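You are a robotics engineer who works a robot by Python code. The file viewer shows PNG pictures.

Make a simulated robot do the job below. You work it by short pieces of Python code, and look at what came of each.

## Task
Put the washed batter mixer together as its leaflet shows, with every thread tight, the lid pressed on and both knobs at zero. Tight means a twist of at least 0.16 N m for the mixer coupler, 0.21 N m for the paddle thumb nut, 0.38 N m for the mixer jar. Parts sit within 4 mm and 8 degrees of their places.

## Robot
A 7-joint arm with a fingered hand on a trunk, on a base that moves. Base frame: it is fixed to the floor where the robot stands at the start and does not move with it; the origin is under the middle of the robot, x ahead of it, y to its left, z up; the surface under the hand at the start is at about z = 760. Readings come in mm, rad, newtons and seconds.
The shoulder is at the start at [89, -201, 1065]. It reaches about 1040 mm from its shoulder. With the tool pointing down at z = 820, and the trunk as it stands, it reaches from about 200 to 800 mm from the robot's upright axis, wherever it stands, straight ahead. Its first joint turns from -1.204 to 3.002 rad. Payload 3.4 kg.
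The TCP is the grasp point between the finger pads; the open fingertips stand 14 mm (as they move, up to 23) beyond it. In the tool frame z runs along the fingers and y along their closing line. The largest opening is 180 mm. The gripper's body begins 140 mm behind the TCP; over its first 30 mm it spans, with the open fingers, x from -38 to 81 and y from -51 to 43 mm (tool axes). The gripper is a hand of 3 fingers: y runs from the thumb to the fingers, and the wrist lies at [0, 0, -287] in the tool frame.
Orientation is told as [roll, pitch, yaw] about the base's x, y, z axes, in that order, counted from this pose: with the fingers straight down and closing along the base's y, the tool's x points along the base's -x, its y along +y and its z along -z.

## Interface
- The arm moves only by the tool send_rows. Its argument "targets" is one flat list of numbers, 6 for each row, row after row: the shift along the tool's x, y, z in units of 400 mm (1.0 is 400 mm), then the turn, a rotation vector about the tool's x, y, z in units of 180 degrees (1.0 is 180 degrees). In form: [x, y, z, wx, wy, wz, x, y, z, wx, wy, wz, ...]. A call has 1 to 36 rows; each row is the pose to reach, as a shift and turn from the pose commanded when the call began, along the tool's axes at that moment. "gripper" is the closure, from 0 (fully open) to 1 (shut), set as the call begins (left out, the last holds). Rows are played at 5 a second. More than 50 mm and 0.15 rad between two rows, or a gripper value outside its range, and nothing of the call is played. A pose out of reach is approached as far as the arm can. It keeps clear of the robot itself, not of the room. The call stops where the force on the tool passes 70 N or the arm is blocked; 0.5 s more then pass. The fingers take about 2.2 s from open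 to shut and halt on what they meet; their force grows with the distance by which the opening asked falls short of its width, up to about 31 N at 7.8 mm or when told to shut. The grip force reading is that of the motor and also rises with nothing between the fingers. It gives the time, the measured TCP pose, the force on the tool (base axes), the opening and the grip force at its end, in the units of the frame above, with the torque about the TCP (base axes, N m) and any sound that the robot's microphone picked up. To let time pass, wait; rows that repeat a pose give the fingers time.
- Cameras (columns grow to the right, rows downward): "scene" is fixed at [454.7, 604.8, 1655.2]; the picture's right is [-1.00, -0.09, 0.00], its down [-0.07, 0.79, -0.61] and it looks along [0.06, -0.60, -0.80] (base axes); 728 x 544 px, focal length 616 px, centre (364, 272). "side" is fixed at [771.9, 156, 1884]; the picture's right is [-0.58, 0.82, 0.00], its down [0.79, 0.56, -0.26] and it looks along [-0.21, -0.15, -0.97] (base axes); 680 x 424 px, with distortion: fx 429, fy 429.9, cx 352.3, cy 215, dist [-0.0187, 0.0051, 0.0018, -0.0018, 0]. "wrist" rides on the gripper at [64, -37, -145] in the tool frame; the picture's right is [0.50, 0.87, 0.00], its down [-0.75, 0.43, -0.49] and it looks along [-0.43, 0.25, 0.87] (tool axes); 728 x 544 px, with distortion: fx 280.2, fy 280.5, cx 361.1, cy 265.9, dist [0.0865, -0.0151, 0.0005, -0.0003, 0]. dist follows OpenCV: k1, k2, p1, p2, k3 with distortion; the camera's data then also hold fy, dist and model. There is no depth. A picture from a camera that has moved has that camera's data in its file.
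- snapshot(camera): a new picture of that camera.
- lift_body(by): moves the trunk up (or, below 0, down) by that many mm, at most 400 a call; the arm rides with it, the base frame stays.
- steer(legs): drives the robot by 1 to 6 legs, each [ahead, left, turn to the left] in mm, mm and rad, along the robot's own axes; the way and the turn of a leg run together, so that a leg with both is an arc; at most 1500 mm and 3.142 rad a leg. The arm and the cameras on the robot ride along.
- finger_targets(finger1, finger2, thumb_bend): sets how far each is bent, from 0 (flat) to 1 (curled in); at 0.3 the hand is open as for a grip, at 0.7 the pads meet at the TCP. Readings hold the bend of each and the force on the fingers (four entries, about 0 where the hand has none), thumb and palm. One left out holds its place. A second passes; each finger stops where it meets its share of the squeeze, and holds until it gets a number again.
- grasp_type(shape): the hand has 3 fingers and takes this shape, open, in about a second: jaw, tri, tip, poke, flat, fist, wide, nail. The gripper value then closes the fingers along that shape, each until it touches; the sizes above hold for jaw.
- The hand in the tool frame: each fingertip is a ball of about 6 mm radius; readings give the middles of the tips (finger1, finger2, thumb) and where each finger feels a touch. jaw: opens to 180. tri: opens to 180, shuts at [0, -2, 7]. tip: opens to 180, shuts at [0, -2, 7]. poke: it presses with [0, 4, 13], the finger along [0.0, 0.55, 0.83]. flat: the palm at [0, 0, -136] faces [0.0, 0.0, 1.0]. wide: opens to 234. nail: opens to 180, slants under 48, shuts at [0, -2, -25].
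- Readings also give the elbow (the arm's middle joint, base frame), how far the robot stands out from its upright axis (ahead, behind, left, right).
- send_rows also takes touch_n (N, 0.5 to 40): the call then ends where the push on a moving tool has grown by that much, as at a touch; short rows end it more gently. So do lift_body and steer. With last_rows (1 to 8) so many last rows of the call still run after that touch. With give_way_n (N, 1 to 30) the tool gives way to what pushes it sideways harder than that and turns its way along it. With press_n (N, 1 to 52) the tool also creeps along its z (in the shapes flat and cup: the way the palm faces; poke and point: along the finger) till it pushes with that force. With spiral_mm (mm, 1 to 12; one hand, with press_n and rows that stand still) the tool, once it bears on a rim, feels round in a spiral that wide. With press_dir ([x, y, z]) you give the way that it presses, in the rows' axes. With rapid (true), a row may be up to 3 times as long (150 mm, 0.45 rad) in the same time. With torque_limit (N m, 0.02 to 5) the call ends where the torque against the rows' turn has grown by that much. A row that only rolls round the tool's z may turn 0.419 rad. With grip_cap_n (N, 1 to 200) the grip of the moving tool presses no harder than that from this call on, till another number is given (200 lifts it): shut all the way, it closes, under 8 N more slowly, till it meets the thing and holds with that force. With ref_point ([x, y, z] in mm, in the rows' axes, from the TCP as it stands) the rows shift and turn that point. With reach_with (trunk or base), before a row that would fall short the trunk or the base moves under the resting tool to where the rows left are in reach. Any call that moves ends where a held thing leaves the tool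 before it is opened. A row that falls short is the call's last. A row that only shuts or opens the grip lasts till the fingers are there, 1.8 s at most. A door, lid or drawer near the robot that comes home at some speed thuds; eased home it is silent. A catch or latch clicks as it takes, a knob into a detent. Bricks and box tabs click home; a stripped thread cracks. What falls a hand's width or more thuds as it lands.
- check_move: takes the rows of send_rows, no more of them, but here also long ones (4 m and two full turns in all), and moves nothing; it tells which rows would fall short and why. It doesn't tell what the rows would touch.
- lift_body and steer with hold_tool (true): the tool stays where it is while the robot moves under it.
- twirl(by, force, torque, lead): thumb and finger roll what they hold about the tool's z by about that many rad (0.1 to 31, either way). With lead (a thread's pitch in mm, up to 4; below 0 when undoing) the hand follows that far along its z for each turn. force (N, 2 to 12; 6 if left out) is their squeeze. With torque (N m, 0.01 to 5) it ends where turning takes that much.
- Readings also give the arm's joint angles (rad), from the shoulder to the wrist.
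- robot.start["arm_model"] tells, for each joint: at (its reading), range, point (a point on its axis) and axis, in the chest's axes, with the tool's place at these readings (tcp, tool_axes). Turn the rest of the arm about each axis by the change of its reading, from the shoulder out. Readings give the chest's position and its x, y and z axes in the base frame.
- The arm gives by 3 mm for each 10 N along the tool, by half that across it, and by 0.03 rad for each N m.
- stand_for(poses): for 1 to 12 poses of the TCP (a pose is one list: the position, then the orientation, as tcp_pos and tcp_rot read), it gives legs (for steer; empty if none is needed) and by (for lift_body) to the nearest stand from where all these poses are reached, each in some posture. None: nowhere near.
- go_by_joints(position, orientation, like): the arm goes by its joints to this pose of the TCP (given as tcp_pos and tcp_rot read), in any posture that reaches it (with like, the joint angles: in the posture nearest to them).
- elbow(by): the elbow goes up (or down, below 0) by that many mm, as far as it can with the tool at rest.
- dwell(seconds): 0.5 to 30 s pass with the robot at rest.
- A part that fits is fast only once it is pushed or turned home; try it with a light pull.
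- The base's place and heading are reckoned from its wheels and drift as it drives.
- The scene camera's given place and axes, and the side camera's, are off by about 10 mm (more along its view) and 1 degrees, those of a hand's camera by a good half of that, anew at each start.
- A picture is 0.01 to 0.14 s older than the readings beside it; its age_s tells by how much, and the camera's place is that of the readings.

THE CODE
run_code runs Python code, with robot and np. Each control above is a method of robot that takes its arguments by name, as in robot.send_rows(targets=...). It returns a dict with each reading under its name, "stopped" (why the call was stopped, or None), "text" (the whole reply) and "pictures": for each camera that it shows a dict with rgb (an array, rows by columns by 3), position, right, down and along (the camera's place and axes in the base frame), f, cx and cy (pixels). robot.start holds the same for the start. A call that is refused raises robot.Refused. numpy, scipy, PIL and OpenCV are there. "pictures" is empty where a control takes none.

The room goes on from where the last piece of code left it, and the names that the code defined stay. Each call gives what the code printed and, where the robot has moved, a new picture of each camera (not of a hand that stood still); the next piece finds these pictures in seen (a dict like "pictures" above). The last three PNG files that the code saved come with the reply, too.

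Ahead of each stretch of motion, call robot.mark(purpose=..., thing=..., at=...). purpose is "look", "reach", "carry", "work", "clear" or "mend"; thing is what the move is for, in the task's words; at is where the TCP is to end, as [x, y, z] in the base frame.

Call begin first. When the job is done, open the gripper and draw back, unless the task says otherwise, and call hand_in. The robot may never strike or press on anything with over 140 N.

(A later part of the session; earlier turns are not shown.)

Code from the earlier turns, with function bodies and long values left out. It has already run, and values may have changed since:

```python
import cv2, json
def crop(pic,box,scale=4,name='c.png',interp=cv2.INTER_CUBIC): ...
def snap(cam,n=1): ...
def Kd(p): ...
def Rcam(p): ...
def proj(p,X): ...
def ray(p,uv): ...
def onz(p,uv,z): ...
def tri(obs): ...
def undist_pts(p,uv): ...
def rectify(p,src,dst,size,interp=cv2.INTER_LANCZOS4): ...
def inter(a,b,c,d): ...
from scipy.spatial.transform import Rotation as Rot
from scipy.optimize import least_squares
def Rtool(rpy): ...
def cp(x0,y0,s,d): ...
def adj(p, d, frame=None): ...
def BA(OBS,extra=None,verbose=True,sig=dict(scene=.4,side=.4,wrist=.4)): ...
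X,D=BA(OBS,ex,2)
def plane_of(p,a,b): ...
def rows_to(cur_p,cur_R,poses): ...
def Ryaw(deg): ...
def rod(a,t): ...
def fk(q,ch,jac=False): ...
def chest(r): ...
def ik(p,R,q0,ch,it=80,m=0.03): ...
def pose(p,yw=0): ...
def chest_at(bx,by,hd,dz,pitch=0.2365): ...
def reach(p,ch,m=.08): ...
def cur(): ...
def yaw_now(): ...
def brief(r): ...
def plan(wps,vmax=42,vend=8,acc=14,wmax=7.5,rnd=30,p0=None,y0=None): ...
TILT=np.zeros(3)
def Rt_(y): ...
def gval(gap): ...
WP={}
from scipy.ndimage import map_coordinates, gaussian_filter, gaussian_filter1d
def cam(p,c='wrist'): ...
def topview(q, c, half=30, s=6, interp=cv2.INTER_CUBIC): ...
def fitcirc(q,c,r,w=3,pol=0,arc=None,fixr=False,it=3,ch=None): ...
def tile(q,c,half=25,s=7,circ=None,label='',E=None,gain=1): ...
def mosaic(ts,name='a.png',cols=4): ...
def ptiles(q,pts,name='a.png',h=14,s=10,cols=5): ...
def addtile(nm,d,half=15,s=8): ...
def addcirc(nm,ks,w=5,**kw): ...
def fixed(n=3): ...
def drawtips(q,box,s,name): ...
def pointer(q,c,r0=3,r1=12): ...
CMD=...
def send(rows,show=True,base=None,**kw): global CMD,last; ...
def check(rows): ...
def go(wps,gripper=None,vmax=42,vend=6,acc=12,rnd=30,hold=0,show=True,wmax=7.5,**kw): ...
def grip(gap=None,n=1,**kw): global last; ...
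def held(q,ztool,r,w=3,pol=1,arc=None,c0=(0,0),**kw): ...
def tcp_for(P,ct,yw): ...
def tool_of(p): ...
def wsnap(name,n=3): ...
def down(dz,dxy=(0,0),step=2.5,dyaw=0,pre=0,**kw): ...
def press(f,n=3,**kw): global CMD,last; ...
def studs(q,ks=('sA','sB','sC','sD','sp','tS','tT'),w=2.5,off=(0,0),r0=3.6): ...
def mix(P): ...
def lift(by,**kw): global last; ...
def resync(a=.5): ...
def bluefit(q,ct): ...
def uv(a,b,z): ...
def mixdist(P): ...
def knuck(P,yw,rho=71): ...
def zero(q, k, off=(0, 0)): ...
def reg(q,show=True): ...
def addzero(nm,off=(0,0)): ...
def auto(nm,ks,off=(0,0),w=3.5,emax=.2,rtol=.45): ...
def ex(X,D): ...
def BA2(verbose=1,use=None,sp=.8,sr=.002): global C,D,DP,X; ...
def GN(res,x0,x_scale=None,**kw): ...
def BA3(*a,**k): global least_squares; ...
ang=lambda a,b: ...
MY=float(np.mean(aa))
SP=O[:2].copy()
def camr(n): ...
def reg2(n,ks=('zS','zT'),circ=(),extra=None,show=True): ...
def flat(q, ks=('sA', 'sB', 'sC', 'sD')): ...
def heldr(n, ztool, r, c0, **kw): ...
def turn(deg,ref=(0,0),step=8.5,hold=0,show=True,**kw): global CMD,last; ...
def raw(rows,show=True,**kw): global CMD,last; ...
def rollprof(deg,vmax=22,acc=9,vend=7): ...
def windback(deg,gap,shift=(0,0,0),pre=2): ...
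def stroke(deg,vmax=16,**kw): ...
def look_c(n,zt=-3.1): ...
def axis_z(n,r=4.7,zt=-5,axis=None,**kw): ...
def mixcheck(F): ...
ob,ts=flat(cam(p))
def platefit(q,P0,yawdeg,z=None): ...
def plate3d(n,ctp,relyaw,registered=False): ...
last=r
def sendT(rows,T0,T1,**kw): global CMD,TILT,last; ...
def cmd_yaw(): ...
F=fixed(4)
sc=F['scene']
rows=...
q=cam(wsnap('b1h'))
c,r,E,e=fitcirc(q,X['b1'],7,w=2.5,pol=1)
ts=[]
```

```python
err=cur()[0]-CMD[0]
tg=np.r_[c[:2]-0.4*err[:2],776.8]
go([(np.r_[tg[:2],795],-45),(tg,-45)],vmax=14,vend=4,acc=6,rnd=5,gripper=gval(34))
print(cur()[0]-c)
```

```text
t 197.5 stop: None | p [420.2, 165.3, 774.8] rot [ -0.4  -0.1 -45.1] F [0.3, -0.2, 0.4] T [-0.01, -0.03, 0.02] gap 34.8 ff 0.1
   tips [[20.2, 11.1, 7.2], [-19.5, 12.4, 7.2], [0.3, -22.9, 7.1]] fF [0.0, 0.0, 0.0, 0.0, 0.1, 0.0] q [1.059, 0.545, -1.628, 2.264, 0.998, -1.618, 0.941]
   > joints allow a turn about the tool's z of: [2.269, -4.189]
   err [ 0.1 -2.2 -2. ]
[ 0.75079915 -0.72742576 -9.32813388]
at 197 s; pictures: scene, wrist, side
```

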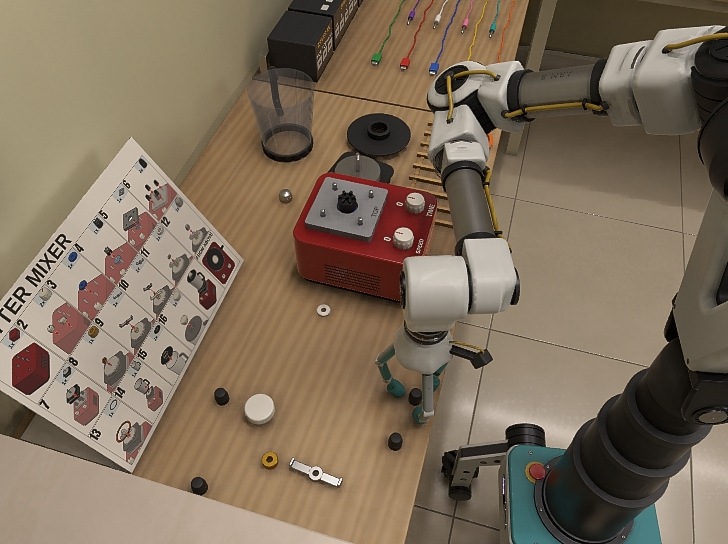

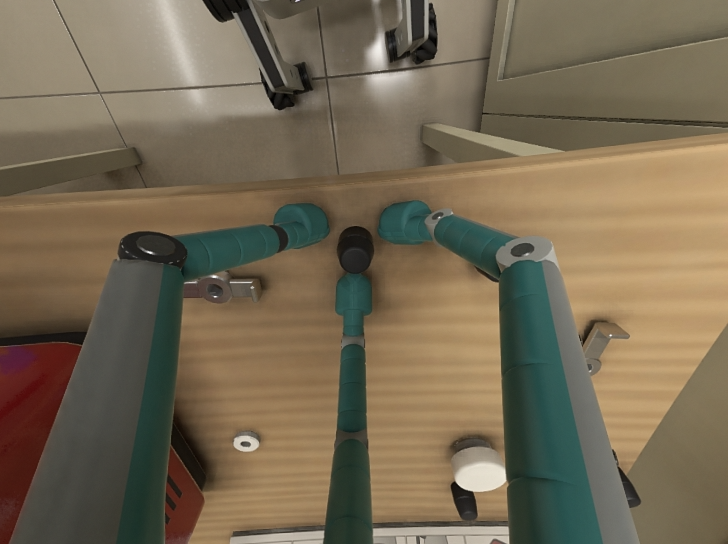

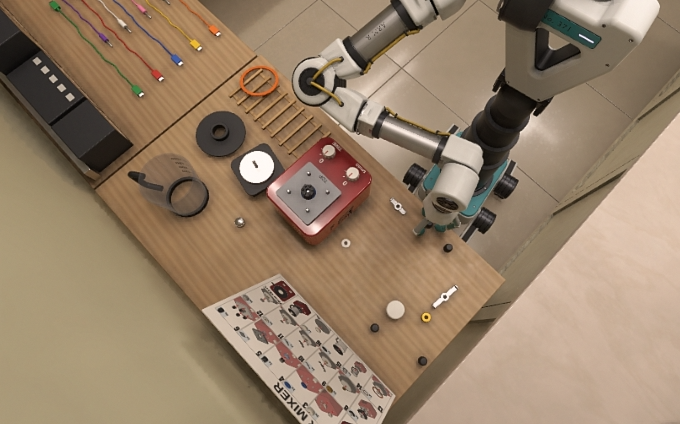

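```python
p=CMD[0]+[-0.5,0.5,1.8]
send([(p,-45)]*4,gripper=1.0)
q=cam(wsnap('b1g'))
c2,rr,E,e,ct=held(q,-7.5,7.45,w=2.5); print(c2,rr,e,ct)
mosaic([tile(q,c2,25,10,[(c2,rr)],'b1',E,gain=2.5)],'a.png')
```

```text
t 198.8 stop: None | p [417.2, 166.0, 777.9] rot [ -0.3  -0.2 -45.2] F [-1.0, 1.0, -0.1] T [-0.02, 0.0, 0.02] gap 19.7 ff 31.0
   tips [[11.6, 8.6, 8.0], [-13.3, 9.6, 6.3], [0.0, -10.6, 4.7]] fF [29.3, 29.3, 0.0, 0.1, 30.6, 0.0] q [1.061, 0.543, -1.628, 2.269, 1.0, -1.623, 0.946]
   > mean force: [-0.1, 0.17, 0.41]
   > touch: [[9.3, 7.5, 7.3], [-10.1, 6.3, 6.8], [0.1, -8.7, 5.8]]
   > joints allow a turn about the tool's z of: [2.269, -4.189]
   err [-2.4 -2.  -0.7]
[417.77176766 165.8130816  784.99769034] 6.542862370291417 0.7235086062837848 [-0.61968407 -0.9457091  -7.49172776]
at 199 s; pictures: scene, wrist, side, a.png
```

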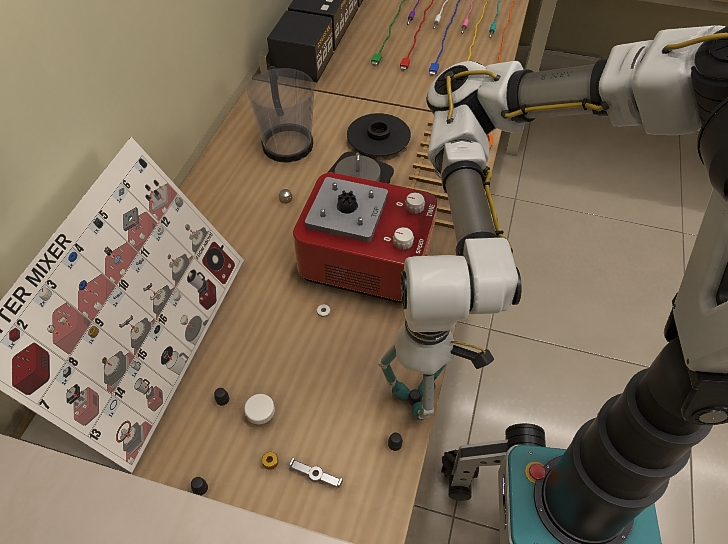

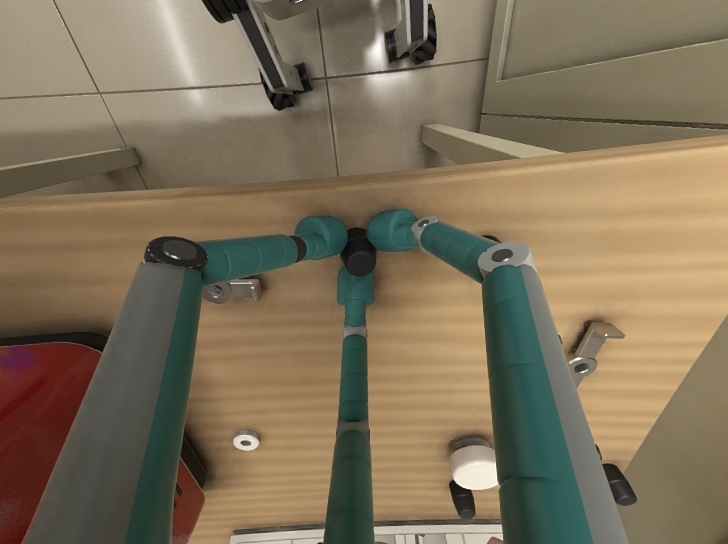

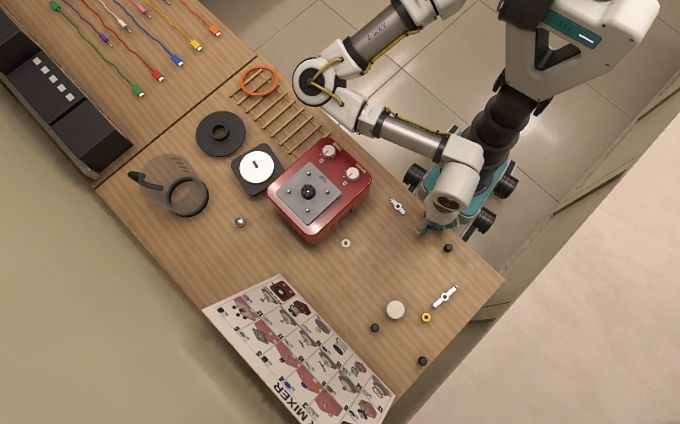

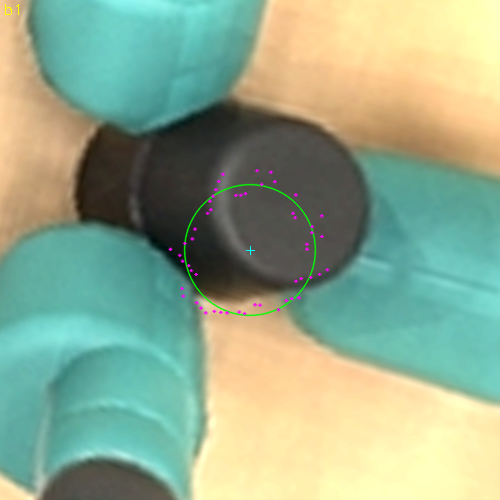

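```python
def drawbuf(q,top,ax,box=22,s=14,gain=2.6,label=''):
    ax=np.array(ax,float); ax/=np.linalg.norm(ax); e1=np.cross([0,1,0],ax); e1/=np.linalg.norm(e1); e2=np.cross(ax,e1)
    uu=proj(q,top-12*ax)[0]; x0,y0=np.round(uu).astype(int)-int(box*1.5); n=int(box*3)
    im=cv2.resize(q['rgb'][y0:y0+n,x0:x0+n],None,fx=s*.7,fy=s*.7,interpolation=cv2.INTER_CUBIC); im=np.clip(im*gain,0,255).astype(np.uint8); k=im.shape[0]/n
    a=np.radians(np.arange(0,360,6))
    for d,r_,col in [(0,7.45,(0,255,0)),(12,10.5,(255,0,255)),(24.3,10.5,(255,0,0))]:
        P=top-d*ax+r_*(np.outer(np.cos(a),e1)+np.outer(np.sin(a),e2)); U=(proj(q,P)-[x0,y0]+.5)*k-.5
        for w in U: cv2.circle(im,(int(w[0]*16),int(w[1]*16)),20,col,-1,cv2.LINE_AA,4)
    cv2.putText(im,label,(3,14),0,.5,(255,255,0),1)
    return im
q0=cam(WP['b1h'])
c3,rr,E,e=fitcirc(q,[422.2,170.1,784.1],7.45,w=2,pol=0); print(c3,rr,e)
c4,rr4,E4,e4=fitcirc(q,c3,7.45,w=1.2,pol=1); print(c4,rr4,e4)
mosaic([drawbuf(q0,c,[0,0,1]),drawbuf(q,c4,[0,0,1])],'a.png')
print(q['tcp'][0], q['tcp'][1].T@(c4-q['tcp'][0]))
```

```text
[422.44580509 170.01508914 784.1       ] 8.142398818675806 0.2106697557019208
[422.02758672 170.36356884 784.1       ] 7.6006482274615905 0.20423375839449687
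[417.97935463 166.86876897 777.49790429] [-0.3972964   5.28713687 -6.63911259]
at 199 s; pictures: a.png
```

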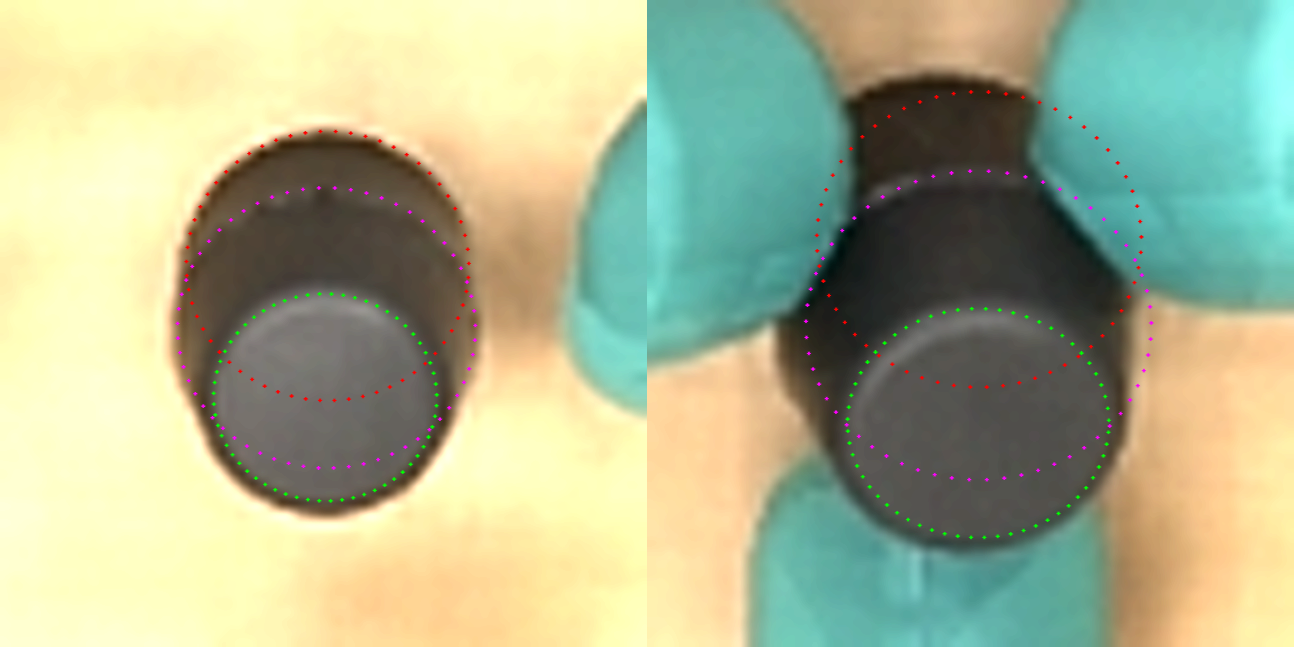

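```python
def tipplane(t):
    t=np.array(t,float); n=np.cross(t[1]-t[0],t[2]-t[0]); n/=np.linalg.norm(n); n*=-np.sign(n[2])
    A=np.array([2*(t[1]-t[0]),2*(t[2]-t[0]),n]); b=np.array([t[1]@t[1]-t[0]@t[0],t[2]@t[2]-t[0]@t[0],n@t[0]])
    c=np.linalg.solve(A,b); return c,n,np.linalg.norm(c-t[0])
cc,nn,r_=tipplane(last['fingertips']); print(cc,nn,r_)
# silhouette model of a buffer, learnt from the upright one
PROF=np.array([(0,7.45),(1.0,8.3),(12,10.7),(24.3,10.5)])
from scipy.spatial import ConvexHull
def silh(q,top,ax,prof=None):
    prof=PROF if prof is None else prof
    ax=ax/np.linalg.norm(ax); e1=np.cross([0,1,0],ax); e1/=np.linalg.norm(e1); e2=np.cross(ax,e1); a=np.radians(np.arange(0,360,4))
    U=np.concatenate([proj(q,top-d*ax+r_*(np.outer(np.cos(a),e1)+np.outer(np.sin(a),e2))) for d,r_ in prof])
    return U,ConvexHull(U)
def sdist(H,P): return (P@H.equations[:,:2].T+H.equations[:,2]).max(1)
def darkedge(q,top,ax,w=3.5):
    U,H=silh(q,top,ax); c=U[H.vertices].mean(0); im=q['rgb'].astype(np.float32); out=[]
    for a in np.radians(np.arange(0,360,4)):
        d=np.array([np.cos(a),np.sin(a)]); den=H.equations[:,:2]@d; t=np.min(np.where(den>1e-6,-(H.equations[:,:2]@c+H.equations[:,2])/np.maximum(den,1e-6),1e9))
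        s=t+np.arange(-w,w+2,.1); P=c+np.outer(s,d); v=np.stack([map_coordinates(im[...,j],[P[:,1],P[:,0]],order=3) for j in range(3)],-1)
        g=gaussian_filter1d(v.sum(1),3,order=1); i=g[:-20].argmax()
        if i==0 or i>=len(s)-21: continue
        col=v[i+18]; teal=col[1]>col[0]*1.25 and col[2]>col[0]*1.1
        out.append((*P[i],g[i],teal,np.degrees(a)))
    return np.array(out)
Ed=darkedge(q0,c,np.array([0,0,1.]))
f=lambda x:sdist(silh(q0,c,np.array([0,0,1.]),np.array([(0,7.45),(1.0,x[0]),(x[3],x[1]),(24.3,x[2])]))[1],Ed[:,:2])
s=least_squares(f,[8.3,10.7,10.5,12],loss='soft_l1',f_scale=.2,diff_step=1e-3); print(s.x,np.abs(s.fun).mean())
R=q['tcp'][1]
mosaic([drawbuf(q,c4,R@nn)],'a.png')
```

```text
[-1.03695281  3.12645512  6.37445891] [ 0.072613    0.12617367 -0.98934704] 13.86703478833066
[ 8.93303674 10.85256522 10.58712758 11.04564614] 0.17930027084724248
at 199 s; pictures: a.png
```

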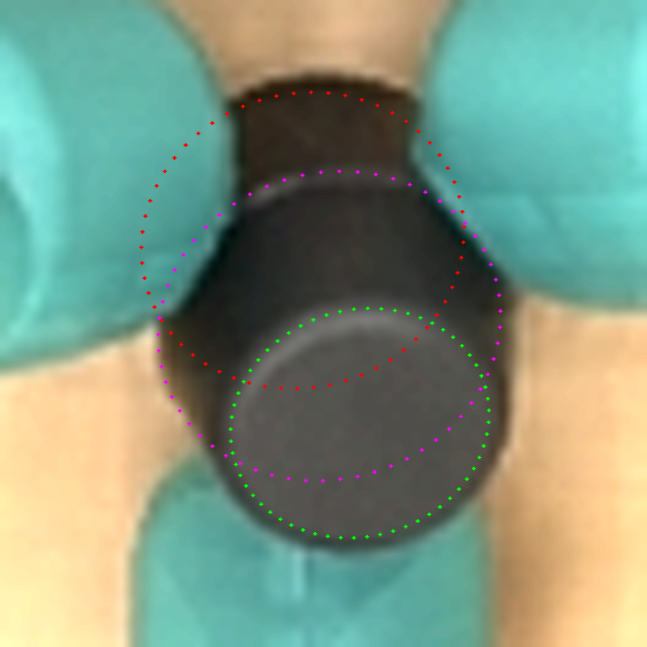

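```python
PROF=np.array([(0,7.45),(1.0,8.9),(11.05,10.85),(24.3,10.6)])
def buffit(n,top0=None,ax0=None,show=True):
    q=cam(WP[n]); p,R=q['tcp']; cc,nn,_=tipplane(WP[n]['tips'])
    ax=nn if ax0 is None else ax0; top=cc+14*ax if top0 is None else top0
    x=np.r_[top,ax[:2]/-ax[2]]
    A=lambda x:np.r_[x[3:5],-1]/np.linalg.norm(np.r_[x[3:5],-1])
    for w in (5,3,2):
        Ed=darkedge(q,p+R@x[:3],R@A(x),w); a=Ed[:,4]
        # keep edges against what lies behind: not the two near fingers (upper left and upper right in the picture)
        keep=(Ed[:,2]>1.2)&~((Ed[:,3]>0)&((a>165)|(a<20)))
        E=Ed[keep,:2]
        def f(x):
            d=x[:3]-cc; ax=A(x); off=d-(d@ax)*ax
            return np.r_[sdist(silh(q,p+R@x[:3],R@ax)[1],E)/.25,off/.6,(x[3:5]-nn[:2]/-nn[2])/.08]
        s=least_squares(f,x,loss='cauchy',f_scale=1.5,x_scale=[1,1,1,.05,.05],diff_step=None,jac='3-point'); x=s.x
    ax=A(x); bot=x[:3]-24.3*ax
    im=drawbuf(q,p+R@x[:3],R@ax,gain=2)
    uu=proj(q,p+R@(x[:3]-12*ax))[0]; x0=np.round(uu).astype(int)-33; k=im.shape[0]/66
    for e_ in E: w_=(e_-x0+.5)*k-.5; cv2.circle(im,(int(w_[0]),int(w_[1])),2,(255,255,0),-1)
    U,H=silh(q,p+R@x[:3],R@ax); cv2.polylines(im,[(((U[H.vertices]-x0+.5)*k-.5)*16).astype(np.int32)],True,(0,0,255),1,cv2.LINE_AA,4)
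    if show: print('top',np.round(x[:3],2),'bot',np.round(bot,2),'lean',np.round(np.degrees(x[3:5]),1),'tips say',np.round(cc,1),np.round(np.degrees(nn[:2]),1),'n',len(E),'res',np.round(np.median(np.abs(s.fun[:len(E)]))*.25,2))
    return bot,ax,im
bot,ax,im=buffit('b1g'); mosaic([im],'a.png')
print(q['tcp'][0]+q['tcp'][1]@bot)
```

```text
top [-0.94  5.72 -6.62] bot [-0.46  2.01 17.39] lean [-1.1  8.9] tips say [-1.   3.1  6.4] [4.2 7.2] n 59 res 0.16
[419.66707907 167.84033064 760.09147156]
at 199 s; pictures: a.png
```

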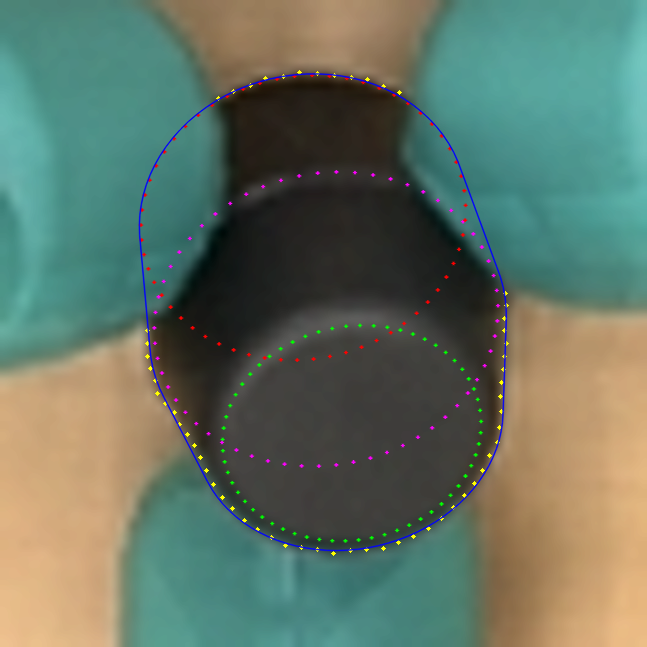

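```python
def tiltfor(ax,yw):
    a=Ryaw(yw)@ax; w=np.cross(a,[0,0,1.]); s=np.linalg.norm(w)
    return w/s*np.arcsin(s) if s>1e-9 else np.zeros(3)
def goT(wps,T1,vmax=42,vend=6,acc=12,rnd=30,wmax=7.5,**kw):
    rows=plan(wps,vmax=vmax,vend=vend,acc=acc,rnd=rnd,wmax=wmax,p0=CMD[0],y0=cmd_yaw())
    r=sendT(rows,TILT.copy(),np.array(T1,float),**kw); print('   err',np.round(cur()[0]-rows[-1][0],1)); return r
yw=-45; ax1=ax+np.array([0.015,-0.01,0]); ax1/=np.linalg.norm(ax1)
T1=tiltfor(ax1,yw); Rn=Rot.from_rotvec(T1).as_matrix()@Ryaw(yw)
tg=np.r_[X['sB'][:2],915.5]-Rn@bot; print(tg,np.degrees(T1))
robot.mark(purpose='carry',thing='buffer',at=[float(tg[0]),float(tg[1]),915.5])
goT([(np.r_[CMD[0][:2],850],yw),(np.array([440,90,965]),yw),(np.r_[tg[:2],965],yw),(tg,yw)],T1,rnd=35,vend=4,wmax=6)
wsnap('b1s'); bot,ax,im=buffit('b1s',top0=bot+24.3*ax,ax0=ax)
q=cam(WP['b1s']); ob,ts=flat(q,('sA','sC','sD')); q2=reg2('b1s',circ=('kS','kT'),extra=ob)
def placed(n,pt):
    q=cam(WP[n]); q2=camr(n); p,R=q['tcp']; M=Rcam(q2).T@Rcam(q)
    return q2['position']+M@(p+R@pt-q['position']),M@R
B,Rr=placed('b1s',bot); print('bottom',B,'off',B-X['sB'],'axis',np.degrees(Rr@ax)[:2])
mosaic([im]+ts,'a.png')
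```

```text
[ 521.52506809 -144.10556045  932.42604185] [ 5.61913481 -6.00276628  0.        ]
would fall short: row 6, 7 (row 6: joint 4 at its end (1 is at the shoulder); short by 16.0 mm and 0.0 rad; another posture of the arm reaches the last pose; with reach_with the robot looks for a place from which the rows are in reach)
fingertips at the last pose, as now bent (base frame): [[520.0, -130.0, 927.0], [538.0, -147.0, 927.0], [515.0, -152.0, 926.0]]
Traceback (most recent call last):
  File "code101", line 12, in <module>
    goT([(np.r_[CMD[0][:2],850],yw),(np.array([440,90,965]),yw),(np.r_[tg[:2],965],yw),(tg,yw)],T1,rnd=35,vend=4,wmax=6)
    ~~~^^^^^^^^^^^^^^^^^^^^^^^^^^^^^^^^^^^^^^^^^^^^^^^^^^^^^^^^^^^^^^^^^^^^^^^^^^^^^^^^^^^^^^^^^^^^^^^^^^^^^^^^^^^^^^^^^
  File "code101", line 7, in goT
    r=sendT(rows,TILT.copy(),np.array(T1,float),**kw); print('   err',np.round(cur()[0]-rows[-1][0],1)); return r
  File "code86", line 9, in sendT
    if 'every row is in reach' not in c: print(c); raise RuntimeError('reach')
                                                   ^^^^^^^^^^^^^^^^^^^^^^^^^^^
RuntimeError: reach
at 199 s; pictures: scene, wrist, side
```

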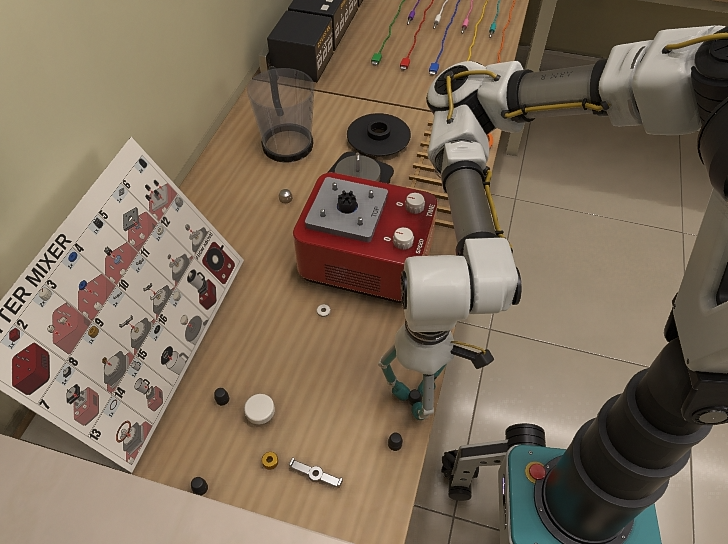

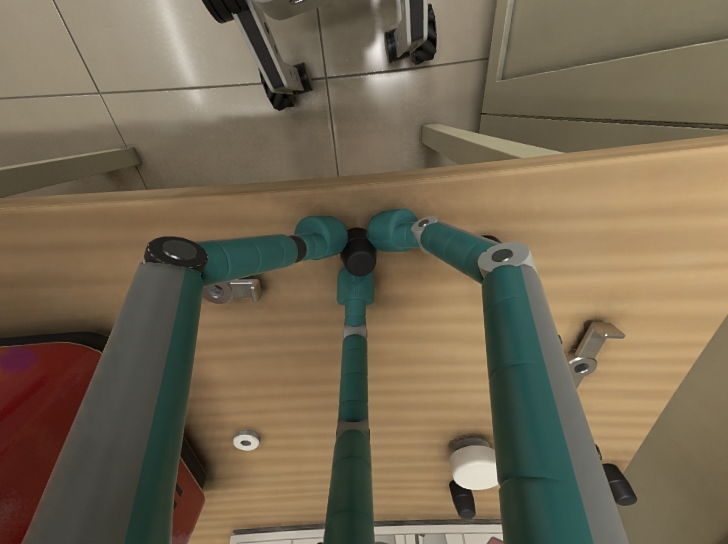

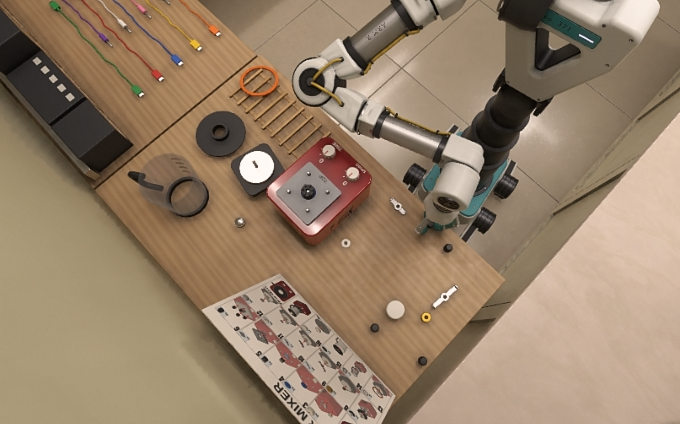

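```python
goT([(np.r_[CMD[0][:2],825],yw),(np.array([495,70,960]),yw),(np.r_[tg[:2],960],yw),(tg,yw)],T1,rnd=35,vend=4,wmax=6)
wsnap('b1s'); bot,ax,im=buffit('b1s',top0=bot+24.3*ax,ax0=ax)
q=cam(WP['b1s']); ob,ts=flat(q,('sA','sC','sD')); q2=reg2('b1s',circ=('kS','kT'),extra=ob)
def placed(n,pt):
    q=cam(WP[n]); q2=camr(n); p,R=q['tcp']; M=Rcam(q2).T@Rcam(q)
    return q2['position']+M@(p+R@pt-q['position']),M@R
B,Rr=placed('b1s',bot); print('bottom',B,'off',B-X['sB'],'axis',np.degrees(Rr@ax)[:2])
mosaic([im]+ts,'a.png')
```

```text
t 202.3 stop: None | p [521.8, -145.5, 934.9] rot [  7.8  -0.4 -45.1] F [0.0, -0.8, 0.3] T [-0.03, -0.02, 0.01] gap 19.1 ff 31.0
   tips [[11.6, 8.6, 8.0], [-12.1, 7.9, 6.7], [0.0, -10.6, 4.7]] fF [30.7, 30.7, 0.0, 0.1, 27.3, 0.0] q [1.18, 1.335, -1.201, 2.281, 1.438, -1.47, 0.145]
   > touch: [[9.9, 7.8, 6.4], [-10.4, 6.1, 6.5], [-0.2, -8.2, 4.2]]
   > joints allow a turn about the tool's z of: [2.793, -3.142]
   err [ 0.3 -1.4  2.5]
top [-0.54  5.25 -7.04] bot [-0.28  1.99 17.04] lean [-0.6  7.8] tips say [-0.   2.5  6.5] [2.9 8. ] n 56 res 0.13
reg ['zS', 'zT', 'kS', 'kT'] [-0.11 -0.32  0.78] [-0.01 -0.01  0.03] res 0.11
bottom [ 524.67290841 -141.94290579  917.4361766 ] off [-0.39687352 -0.61589848  7.28804993] axis [ 0.08699875 -0.33801161]
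at 202 s; pictures: scene, wrist, side
```

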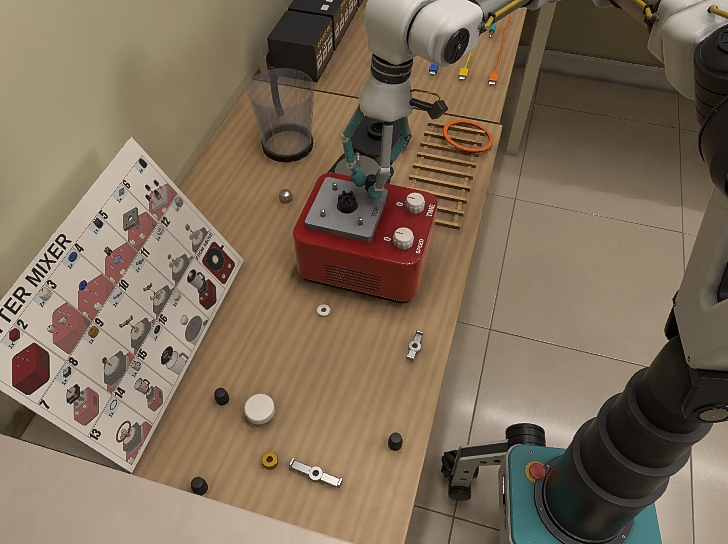

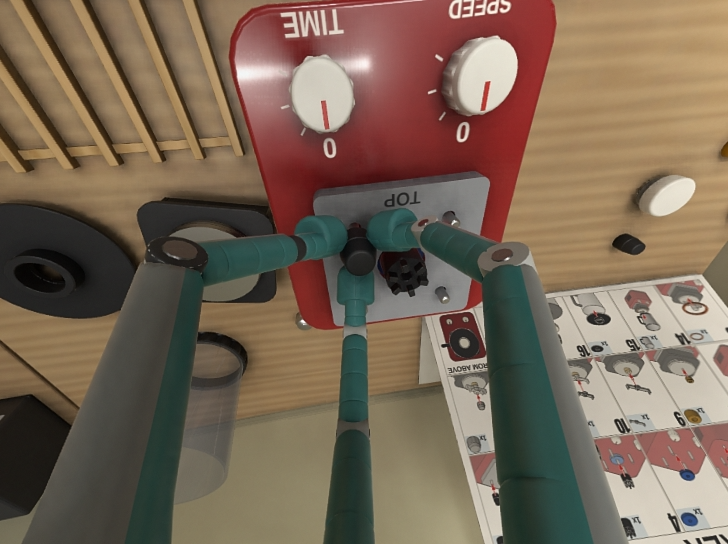

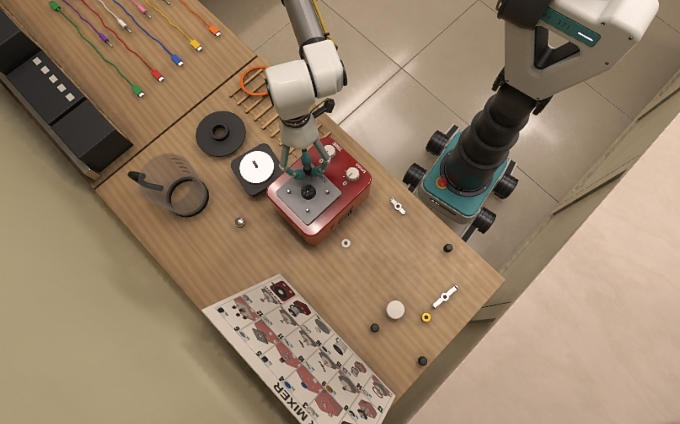

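```python
robot.mark(purpose='carry',thing='buffer',at=[522.2,-144.9,915.6])
off=B-X['sB']
r=down(22,dxy=-off[:2],step=2.5,pre=2,touch_n=5)
def bufstate(n,k):
    global bot,ax
    wsnap(n); bot,ax,im=buffit(n,top0=bot+24.3*ax,ax0=ax)
    q=cam(WP[n]); reg2(n,circ=('kS','kT'))
    B,Rr=placed(n,bot); print('bottom',np.round(B,2),'off',np.round(B[:2]-X[k][:2],2),'above plate',round(B[2]-898.3,2),'axis',np.round(np.degrees(Rr@ax)[:2],1))
    return B,im
B,im=bufstate('b1d','sB')
mosaic([im],'b.png')
```

```text
t 204.8 stop: stopped in row 9: the force on the tool changed by as much as was asked; the commanded pose now lies on the row's line, as far along as the tool got | p [521.8, -144.2, 915.0] rot [  7.7  -0.4 -45.1] F [-1.8, 0.7, 2.7] T [-0.03, 0.08, 0.01] gap 19.3 ff 31.2
   tips [[11.6, 8.6, 8.0], [-13.5, 7.8, 6.6], [0.0, -10.6, 4.7]] fF [32.4, 31.4, 0.1, 0.0, 26.6, 0.0] q [1.189, 1.33, -1.271, 2.271, 1.4, -1.426, 0.147]
   > touch: [[9.3, 7.8, 6.1], [-9.7, 7.0, 6.4], [0.2, -8.4, 5.6]]
   > joints allow a turn about the tool's z of: [2.793, -3.142]
   > heard: snap
   > stopped in row 9: the force on the tool changed by as much as was asked; the commanded pose now lies on the row's line, as far along as the tool got
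   err [-0.1 -0.7  4.6]
top [-1.81  5.37 -6.14] bot [-0.81  1.66 17.86] lean [-2.4  8.9] tips say [-0.7  2.9  6.6] [2.9 8. ] n 56 res 0.18
reg ['zS', 'zT', 'kS'] [0.5  0.51 0.13] [ 0.03 -0.04 -0.02] res 0.15
bottom [ 525.4  -141.53  897.93] off [ 0.33 -0.21] above plate -0.37 axis [ 2.2 -0.7]
at 205 s; pictures: scene, wrist, side, b.png
```

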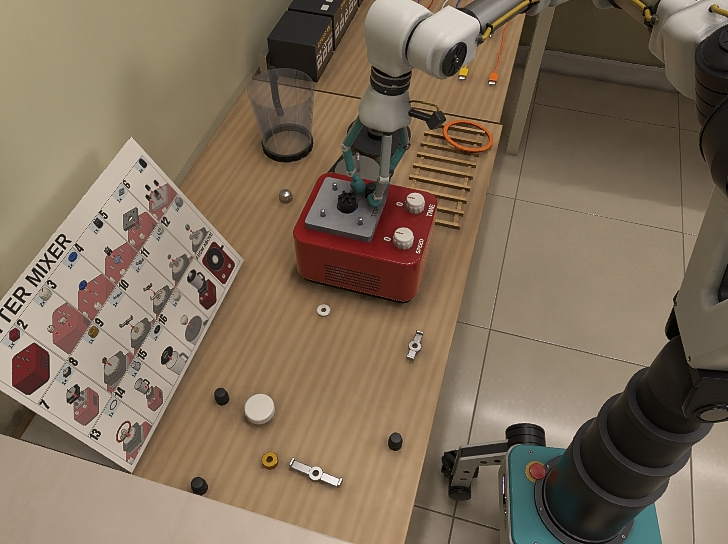

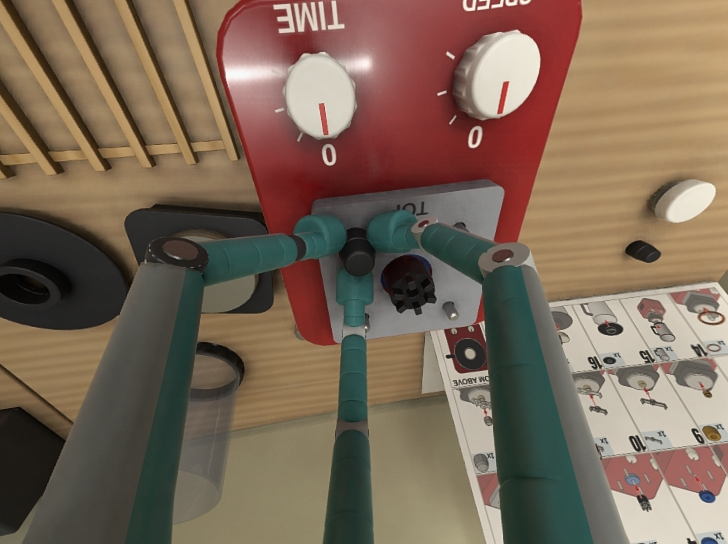

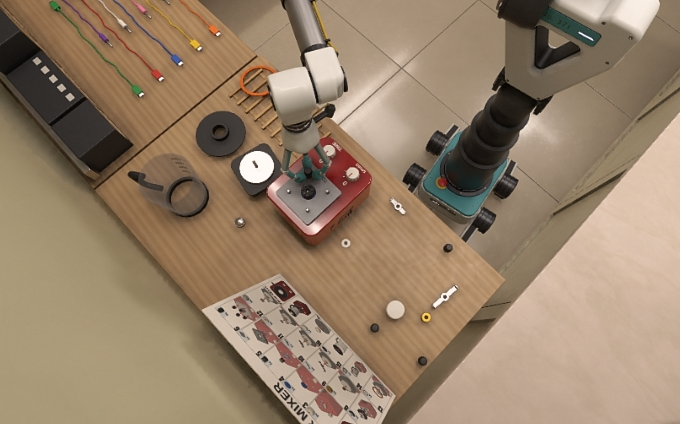

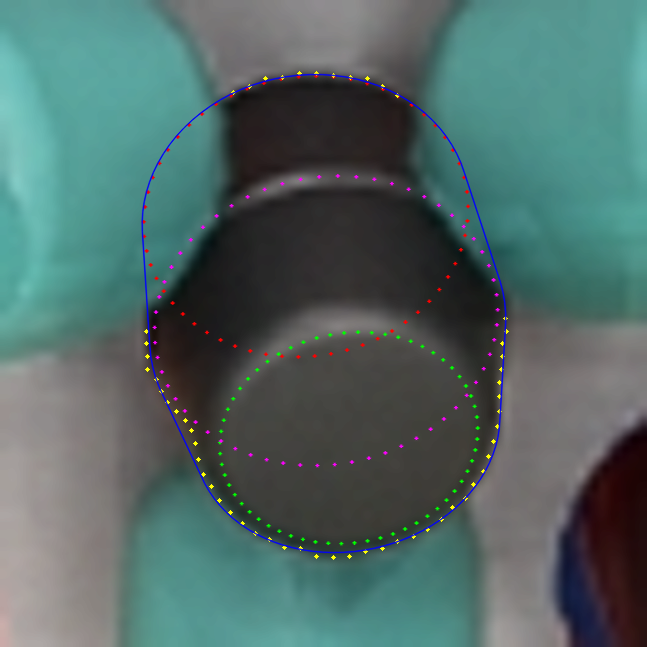

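```python
def release_rise(gap,z,T1=None,pre=2,dxy=(0,0),**kw):
    p=CMD[0].copy(); y=cmd_yaw()
    rows=[(p,y)]*pre+plan([(np.r_[p[:2]+dxy,z],y)],vmax=22,vend=12,acc=10,rnd=5,p0=p,y0=y)
    return send(rows,gripper=float(gval(gap)),**kw)
def leave_to(gap,wps,pre=2,T1=np.zeros(3),first=None,**kw):
    """open, wait pre rows, then a flowing path; the lean is taken out once the hand has risen"""
    global last,CMD,TILT
    p=CMD[0].copy(); y=cmd_yaw(); gk={k:kw.pop(k) for k in ('grip_cap_n',) if k in kw}
    a=dict(vmax=42,vend=6,acc=12,rnd=30,wmax=6.5); a.update(kw)
    rows=[(p,y)]*pre+plan(wps,p0=p,y0=y,**a); n=len(rows); assert n<=36,n
    T0=TILT.copy(); k0=pre+2
    poses=[(a_,Rot.from_rotvec(T0+(T1-T0)*np.clip((i+1-k0)/max(1,n-3-k0),0,1)).as_matrix()@Ryaw(y_)) for i,(a_,y_) in enumerate(rows)]
    tg=rows_to(CMD[0],CMD[1],poses); c=robot.check_move(targets=tg)['text']
    if 'every row is in reach' not in c: print(c); raise RuntimeError('reach')
    if gap is not None: gk['gripper']=float(gval(gap))
    r=robot.send_rows(targets=tg,**gk); last=r; TILT=np.array(T1,float)
    CMD=list(cur()) if r['stopped'] else [np.array(poses[-1][0]),poses[-1][1]]
    brief(r); print('   err',np.round(cur()[0]-rows[-1][0],1)); return r
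robot.mark(purpose='clear',thing='buffer',at=[521.8,-144.2,955])
release_rise(38,952)
F=fixed(2)
robot.mark(purpose='reach',thing='buffer',at=[446.7,244.1,777.5])
yw=-25
leave_to(None,[(np.array([500,60,952]),-35),(np.r_[X['b2'][:2],880],yw),(np.r_[X['b2'][:2],806],yw)],pre=0,rnd=50,vend=4)
q=cam(wsnap('b2h'))
c,r,E,e=fitcirc(q,X['b2'],7.45,w=2.5,pol=1); print(c,r,e,len(E))
mosaic([tile(q,X['b2'],25,10,[(c,r)],'b2',E,gain=2.5)],'a.png')
```

```text
t 206.4 stop: None | p [521.4, -145.4, 952.8] rot [  8.4  -0.3 -45.1] F [0.0, 0.3, 0.7] T [0.0, -0.01, 0.0] gap 37.2 ff 0.0
   tips [[22.1, 13.4, 6.3], [-22.7, 13.4, 6.8], [0.6, -24.9, 6.5]] fF [0.0, 0.0, 0.0, 0.0, 0.0, 0.0] q [1.237, 1.347, -1.215, 2.288, 1.48, -1.482, 0.143]
   > joints allow a turn about the tool's z of: [2.793, -3.142]
   err [-0.4 -1.2  0.8]
t 209.9 stop: None | p [447.1, 245.5, 807.7] rot [  0.2   0.  -24.9] F [0.2, 0.2, 0.2] T [-0.02, 0.01, 0.0] gap 37.2 ff 0.1
   tips [[22.1, 13.4, 6.3], [-22.7, 13.4, 6.8], [0.6, -24.9, 6.5]] fF [0.0, 0.0, 0.0, 0.0, 0.1, 0.0] q [1.157, 0.339, -1.609, 2.117, 1.107, -1.632, 0.641]
   > joints allow a turn about the tool's z of: [2.618, -3.84]
   err [0.4 1.4 1.7]
[445.85883326 244.88524429 784.13831181] 7.551699720714997 0.09362837961313719 72
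at 210 s; pictures: scene, wrist, side, a.png
```

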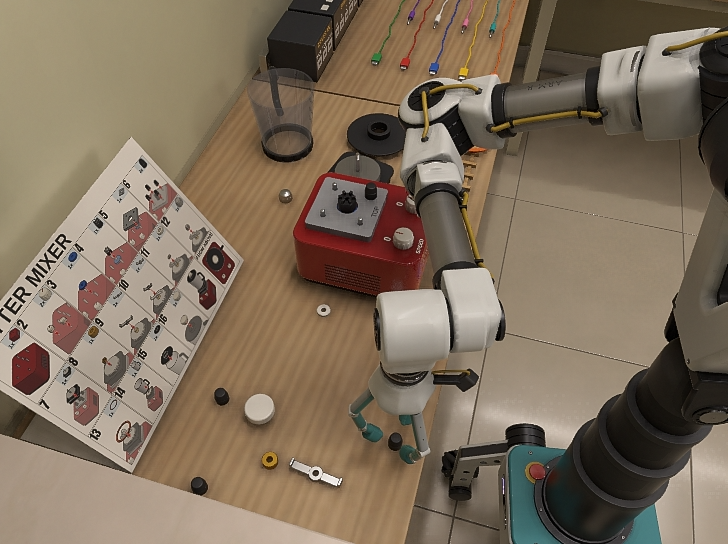

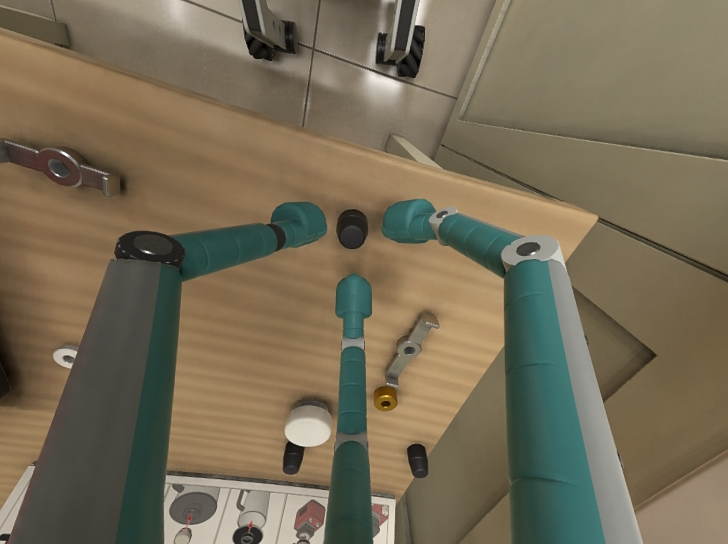

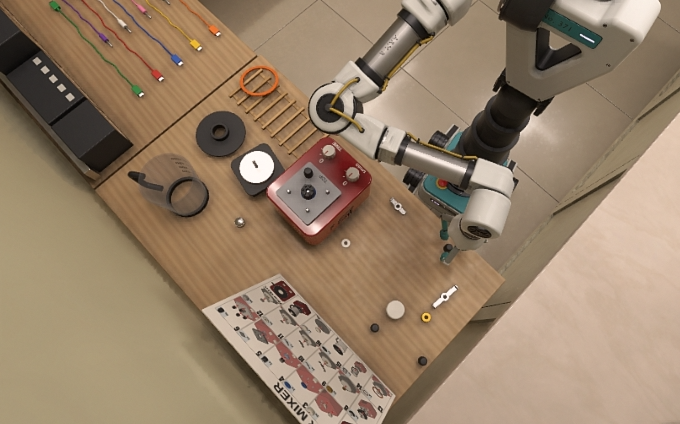

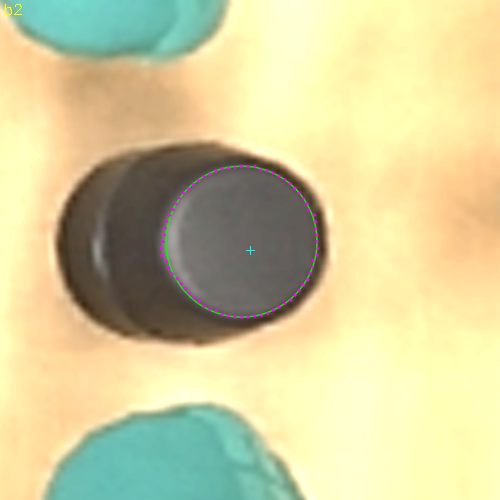

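```python
def pickbuf(c,yw,n,cap=14):
    global bot,ax
    err=cur()[0]-CMD[0]
    tg=tcp_for(np.r_[c[:2]-0.4*err[:2],777.6],np.array([0,0.8]),yw)
    go([(np.r_[tg[:2],793],yw),(tg,yw)],vmax=14,vend=3,acc=6,rnd=5,gripper=gval(33))
    grip(None,n=4,grip_cap_n=cap)
    wsnap(n); bot,ax,im=buffit(n); return im
mosaic([pickbuf(c,yw,'b2g')],'a.png')
```

```text
t 211.2 stop: None | p [446.4, 243.2, 777.7] rot [  0.2  -0.1 -24.9] F [-0.7, 0.1, -0.1] T [0.04, -0.01, 0.0] gap 32.3 ff 0.0
   tips [[19.0, 11.0, 6.8], [-20.8, 11.2, 7.6], [-0.2, -24.0, 6.7]] fF [0.0, 0.0, 0.0, 0.1, 0.0, 0.1] q [1.119, 0.342, -1.646, 2.084, 1.051, -1.593, 0.62]
   > joints allow a turn about the tool's z of: [2.618, -3.84]
   err [ 1.  -0.4  0.1]
t 213.0 stop: None | p [446.2, 243.1, 777.8] rot [  0.3   0.  -24.9] F [-0.4, 0.2, 0.6] T [-0.02, 0.0, 0.01] gap 19.4 ff 14.1
   tips [[12.0, 7.1, 7.3], [-12.7, 7.8, 7.0], [0.2, -14.2, 6.0]] fF [13.1, 13.6, 0.1, 0.0, 13.9, 0.1] q [1.119, 0.342, -1.646, 2.084, 1.049, -1.593, 0.621]
   > mean force: [-0.19, 0.08, 0.08]
   > touch: [[9.5, 4.8, 6.9], [-10.2, 5.3, 7.6], [0.6, -10.4, 6.4]]
   > joints allow a turn about the tool's z of: [2.618, -3.84]
top [-0.8   1.5  -6.89] bot [-0.32  0.35 17.38] lean [-1.1  2.7] tips say [-0.6  0.1  6.8] [0.8 3.1] n 61 res 0.17
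at 213 s; pictures: scene, wrist, side, a.png
```

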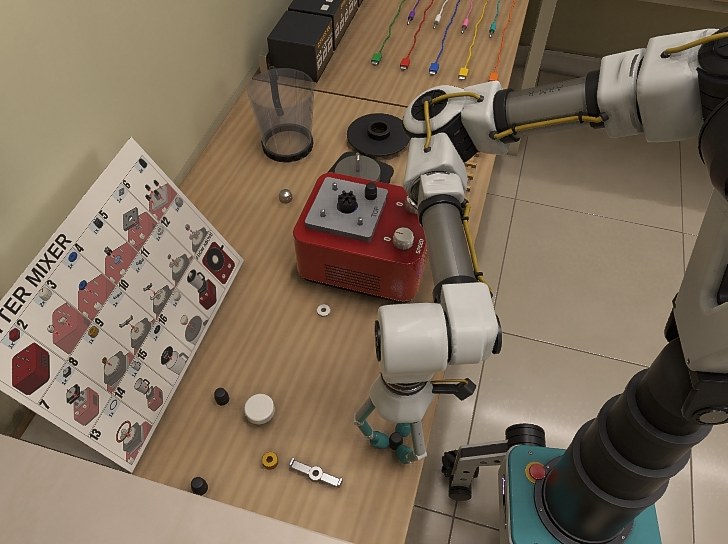

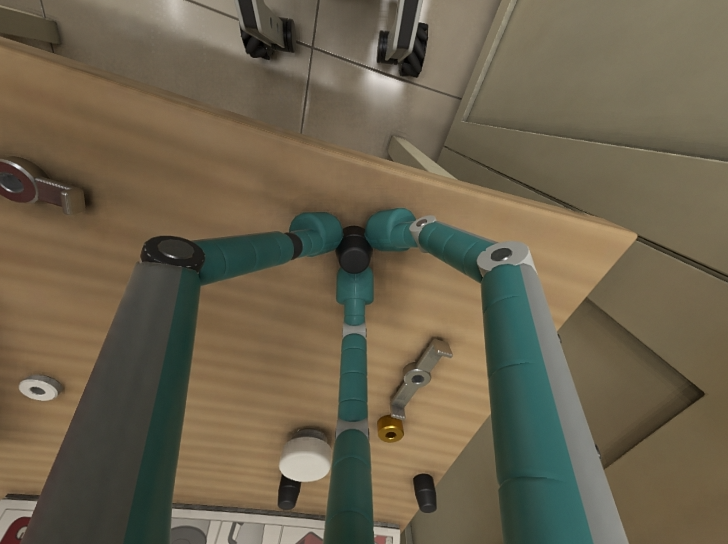

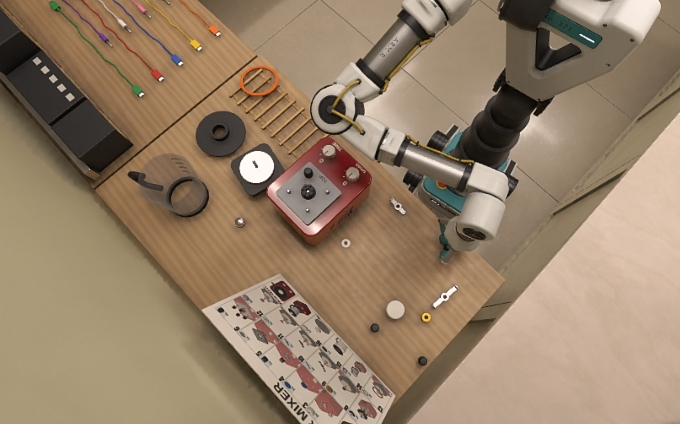

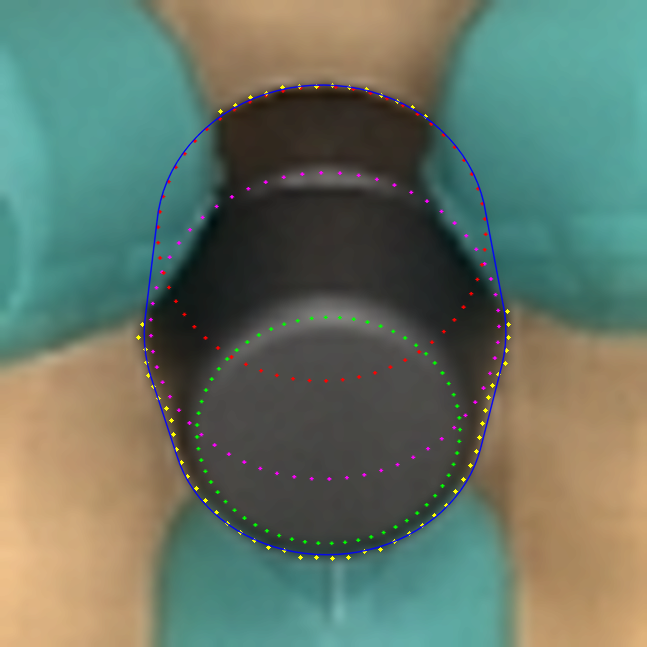

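```python
def carrybuf(k,yw,via,n):
    global bot,ax
    a1=np.r_[0.7*ax[:2]+[0.012,-0.005],-1]; a1/=np.linalg.norm(a1)
    T1=tiltfor(a1,yw); Rn=Rot.from_rotvec(T1).as_matrix()@Ryaw(yw)
    tg=np.r_[X[k][:2],915.0]-Rn@bot
    robot.mark(purpose='carry',thing='buffer',at=[float(tg[0]),float(tg[1]),915.5])
    leave_to(None,via+[(np.r_[tg[:2],962],yw),(tg,yw)],pre=0,T1=T1,rnd=35,vend=3)
    B,im=bufstate(n,k); return B,im
B,im=carrybuf('sD',-25,[(np.r_[CMD[0][:2],825],-25),(np.array([505,75,962]),-25)],'b2s')
mosaic([im],'a.png')
```

```text
t 216.3 stop: None | p [535.8, -76.5, 930.6] rot [  1.9  -0.2 -24.8] F [-0.4, -0.1, 0.6] T [0.03, -0.02, -0.03] gap 20.1 ff 14.2
   tips [[12.0, 7.1, 7.3], [-12.4, 7.1, 7.0], [0.2, -14.2, 6.0]] fF [12.3, 13.8, 0.1, 0.0, 13.5, 0.0] q [1.274, 1.096, -1.29, 2.225, 1.438, -1.621, -0.03]
   > touch: [[9.6, 5.5, 7.2], [-10.1, 4.6, 6.9], [-0.2, -11.8, 5.6]]
   > joints allow a turn about the tool's z of: [2.967, -2.967]
   err [-0.2  0.5 -1.8]
top [-1.    0.68 -7.22] bot [-0.48 -0.3  17.05] lean [-1.2  2.3] tips say [-0.2 -0.1  6.8] [0.7 3.1] n 61 res 0.19
reg ['zS', 'zT', 'kT'] [0.13 0.14 1.3 ] [ 0.02 -0.03  0.01] res 0.21
bottom [535.93 -76.22 914.51] off [-0.77  0.15] above plate 16.21 axis [ 1.  -0.1]
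at 216 s; pictures: scene, wrist, side, a.png
```

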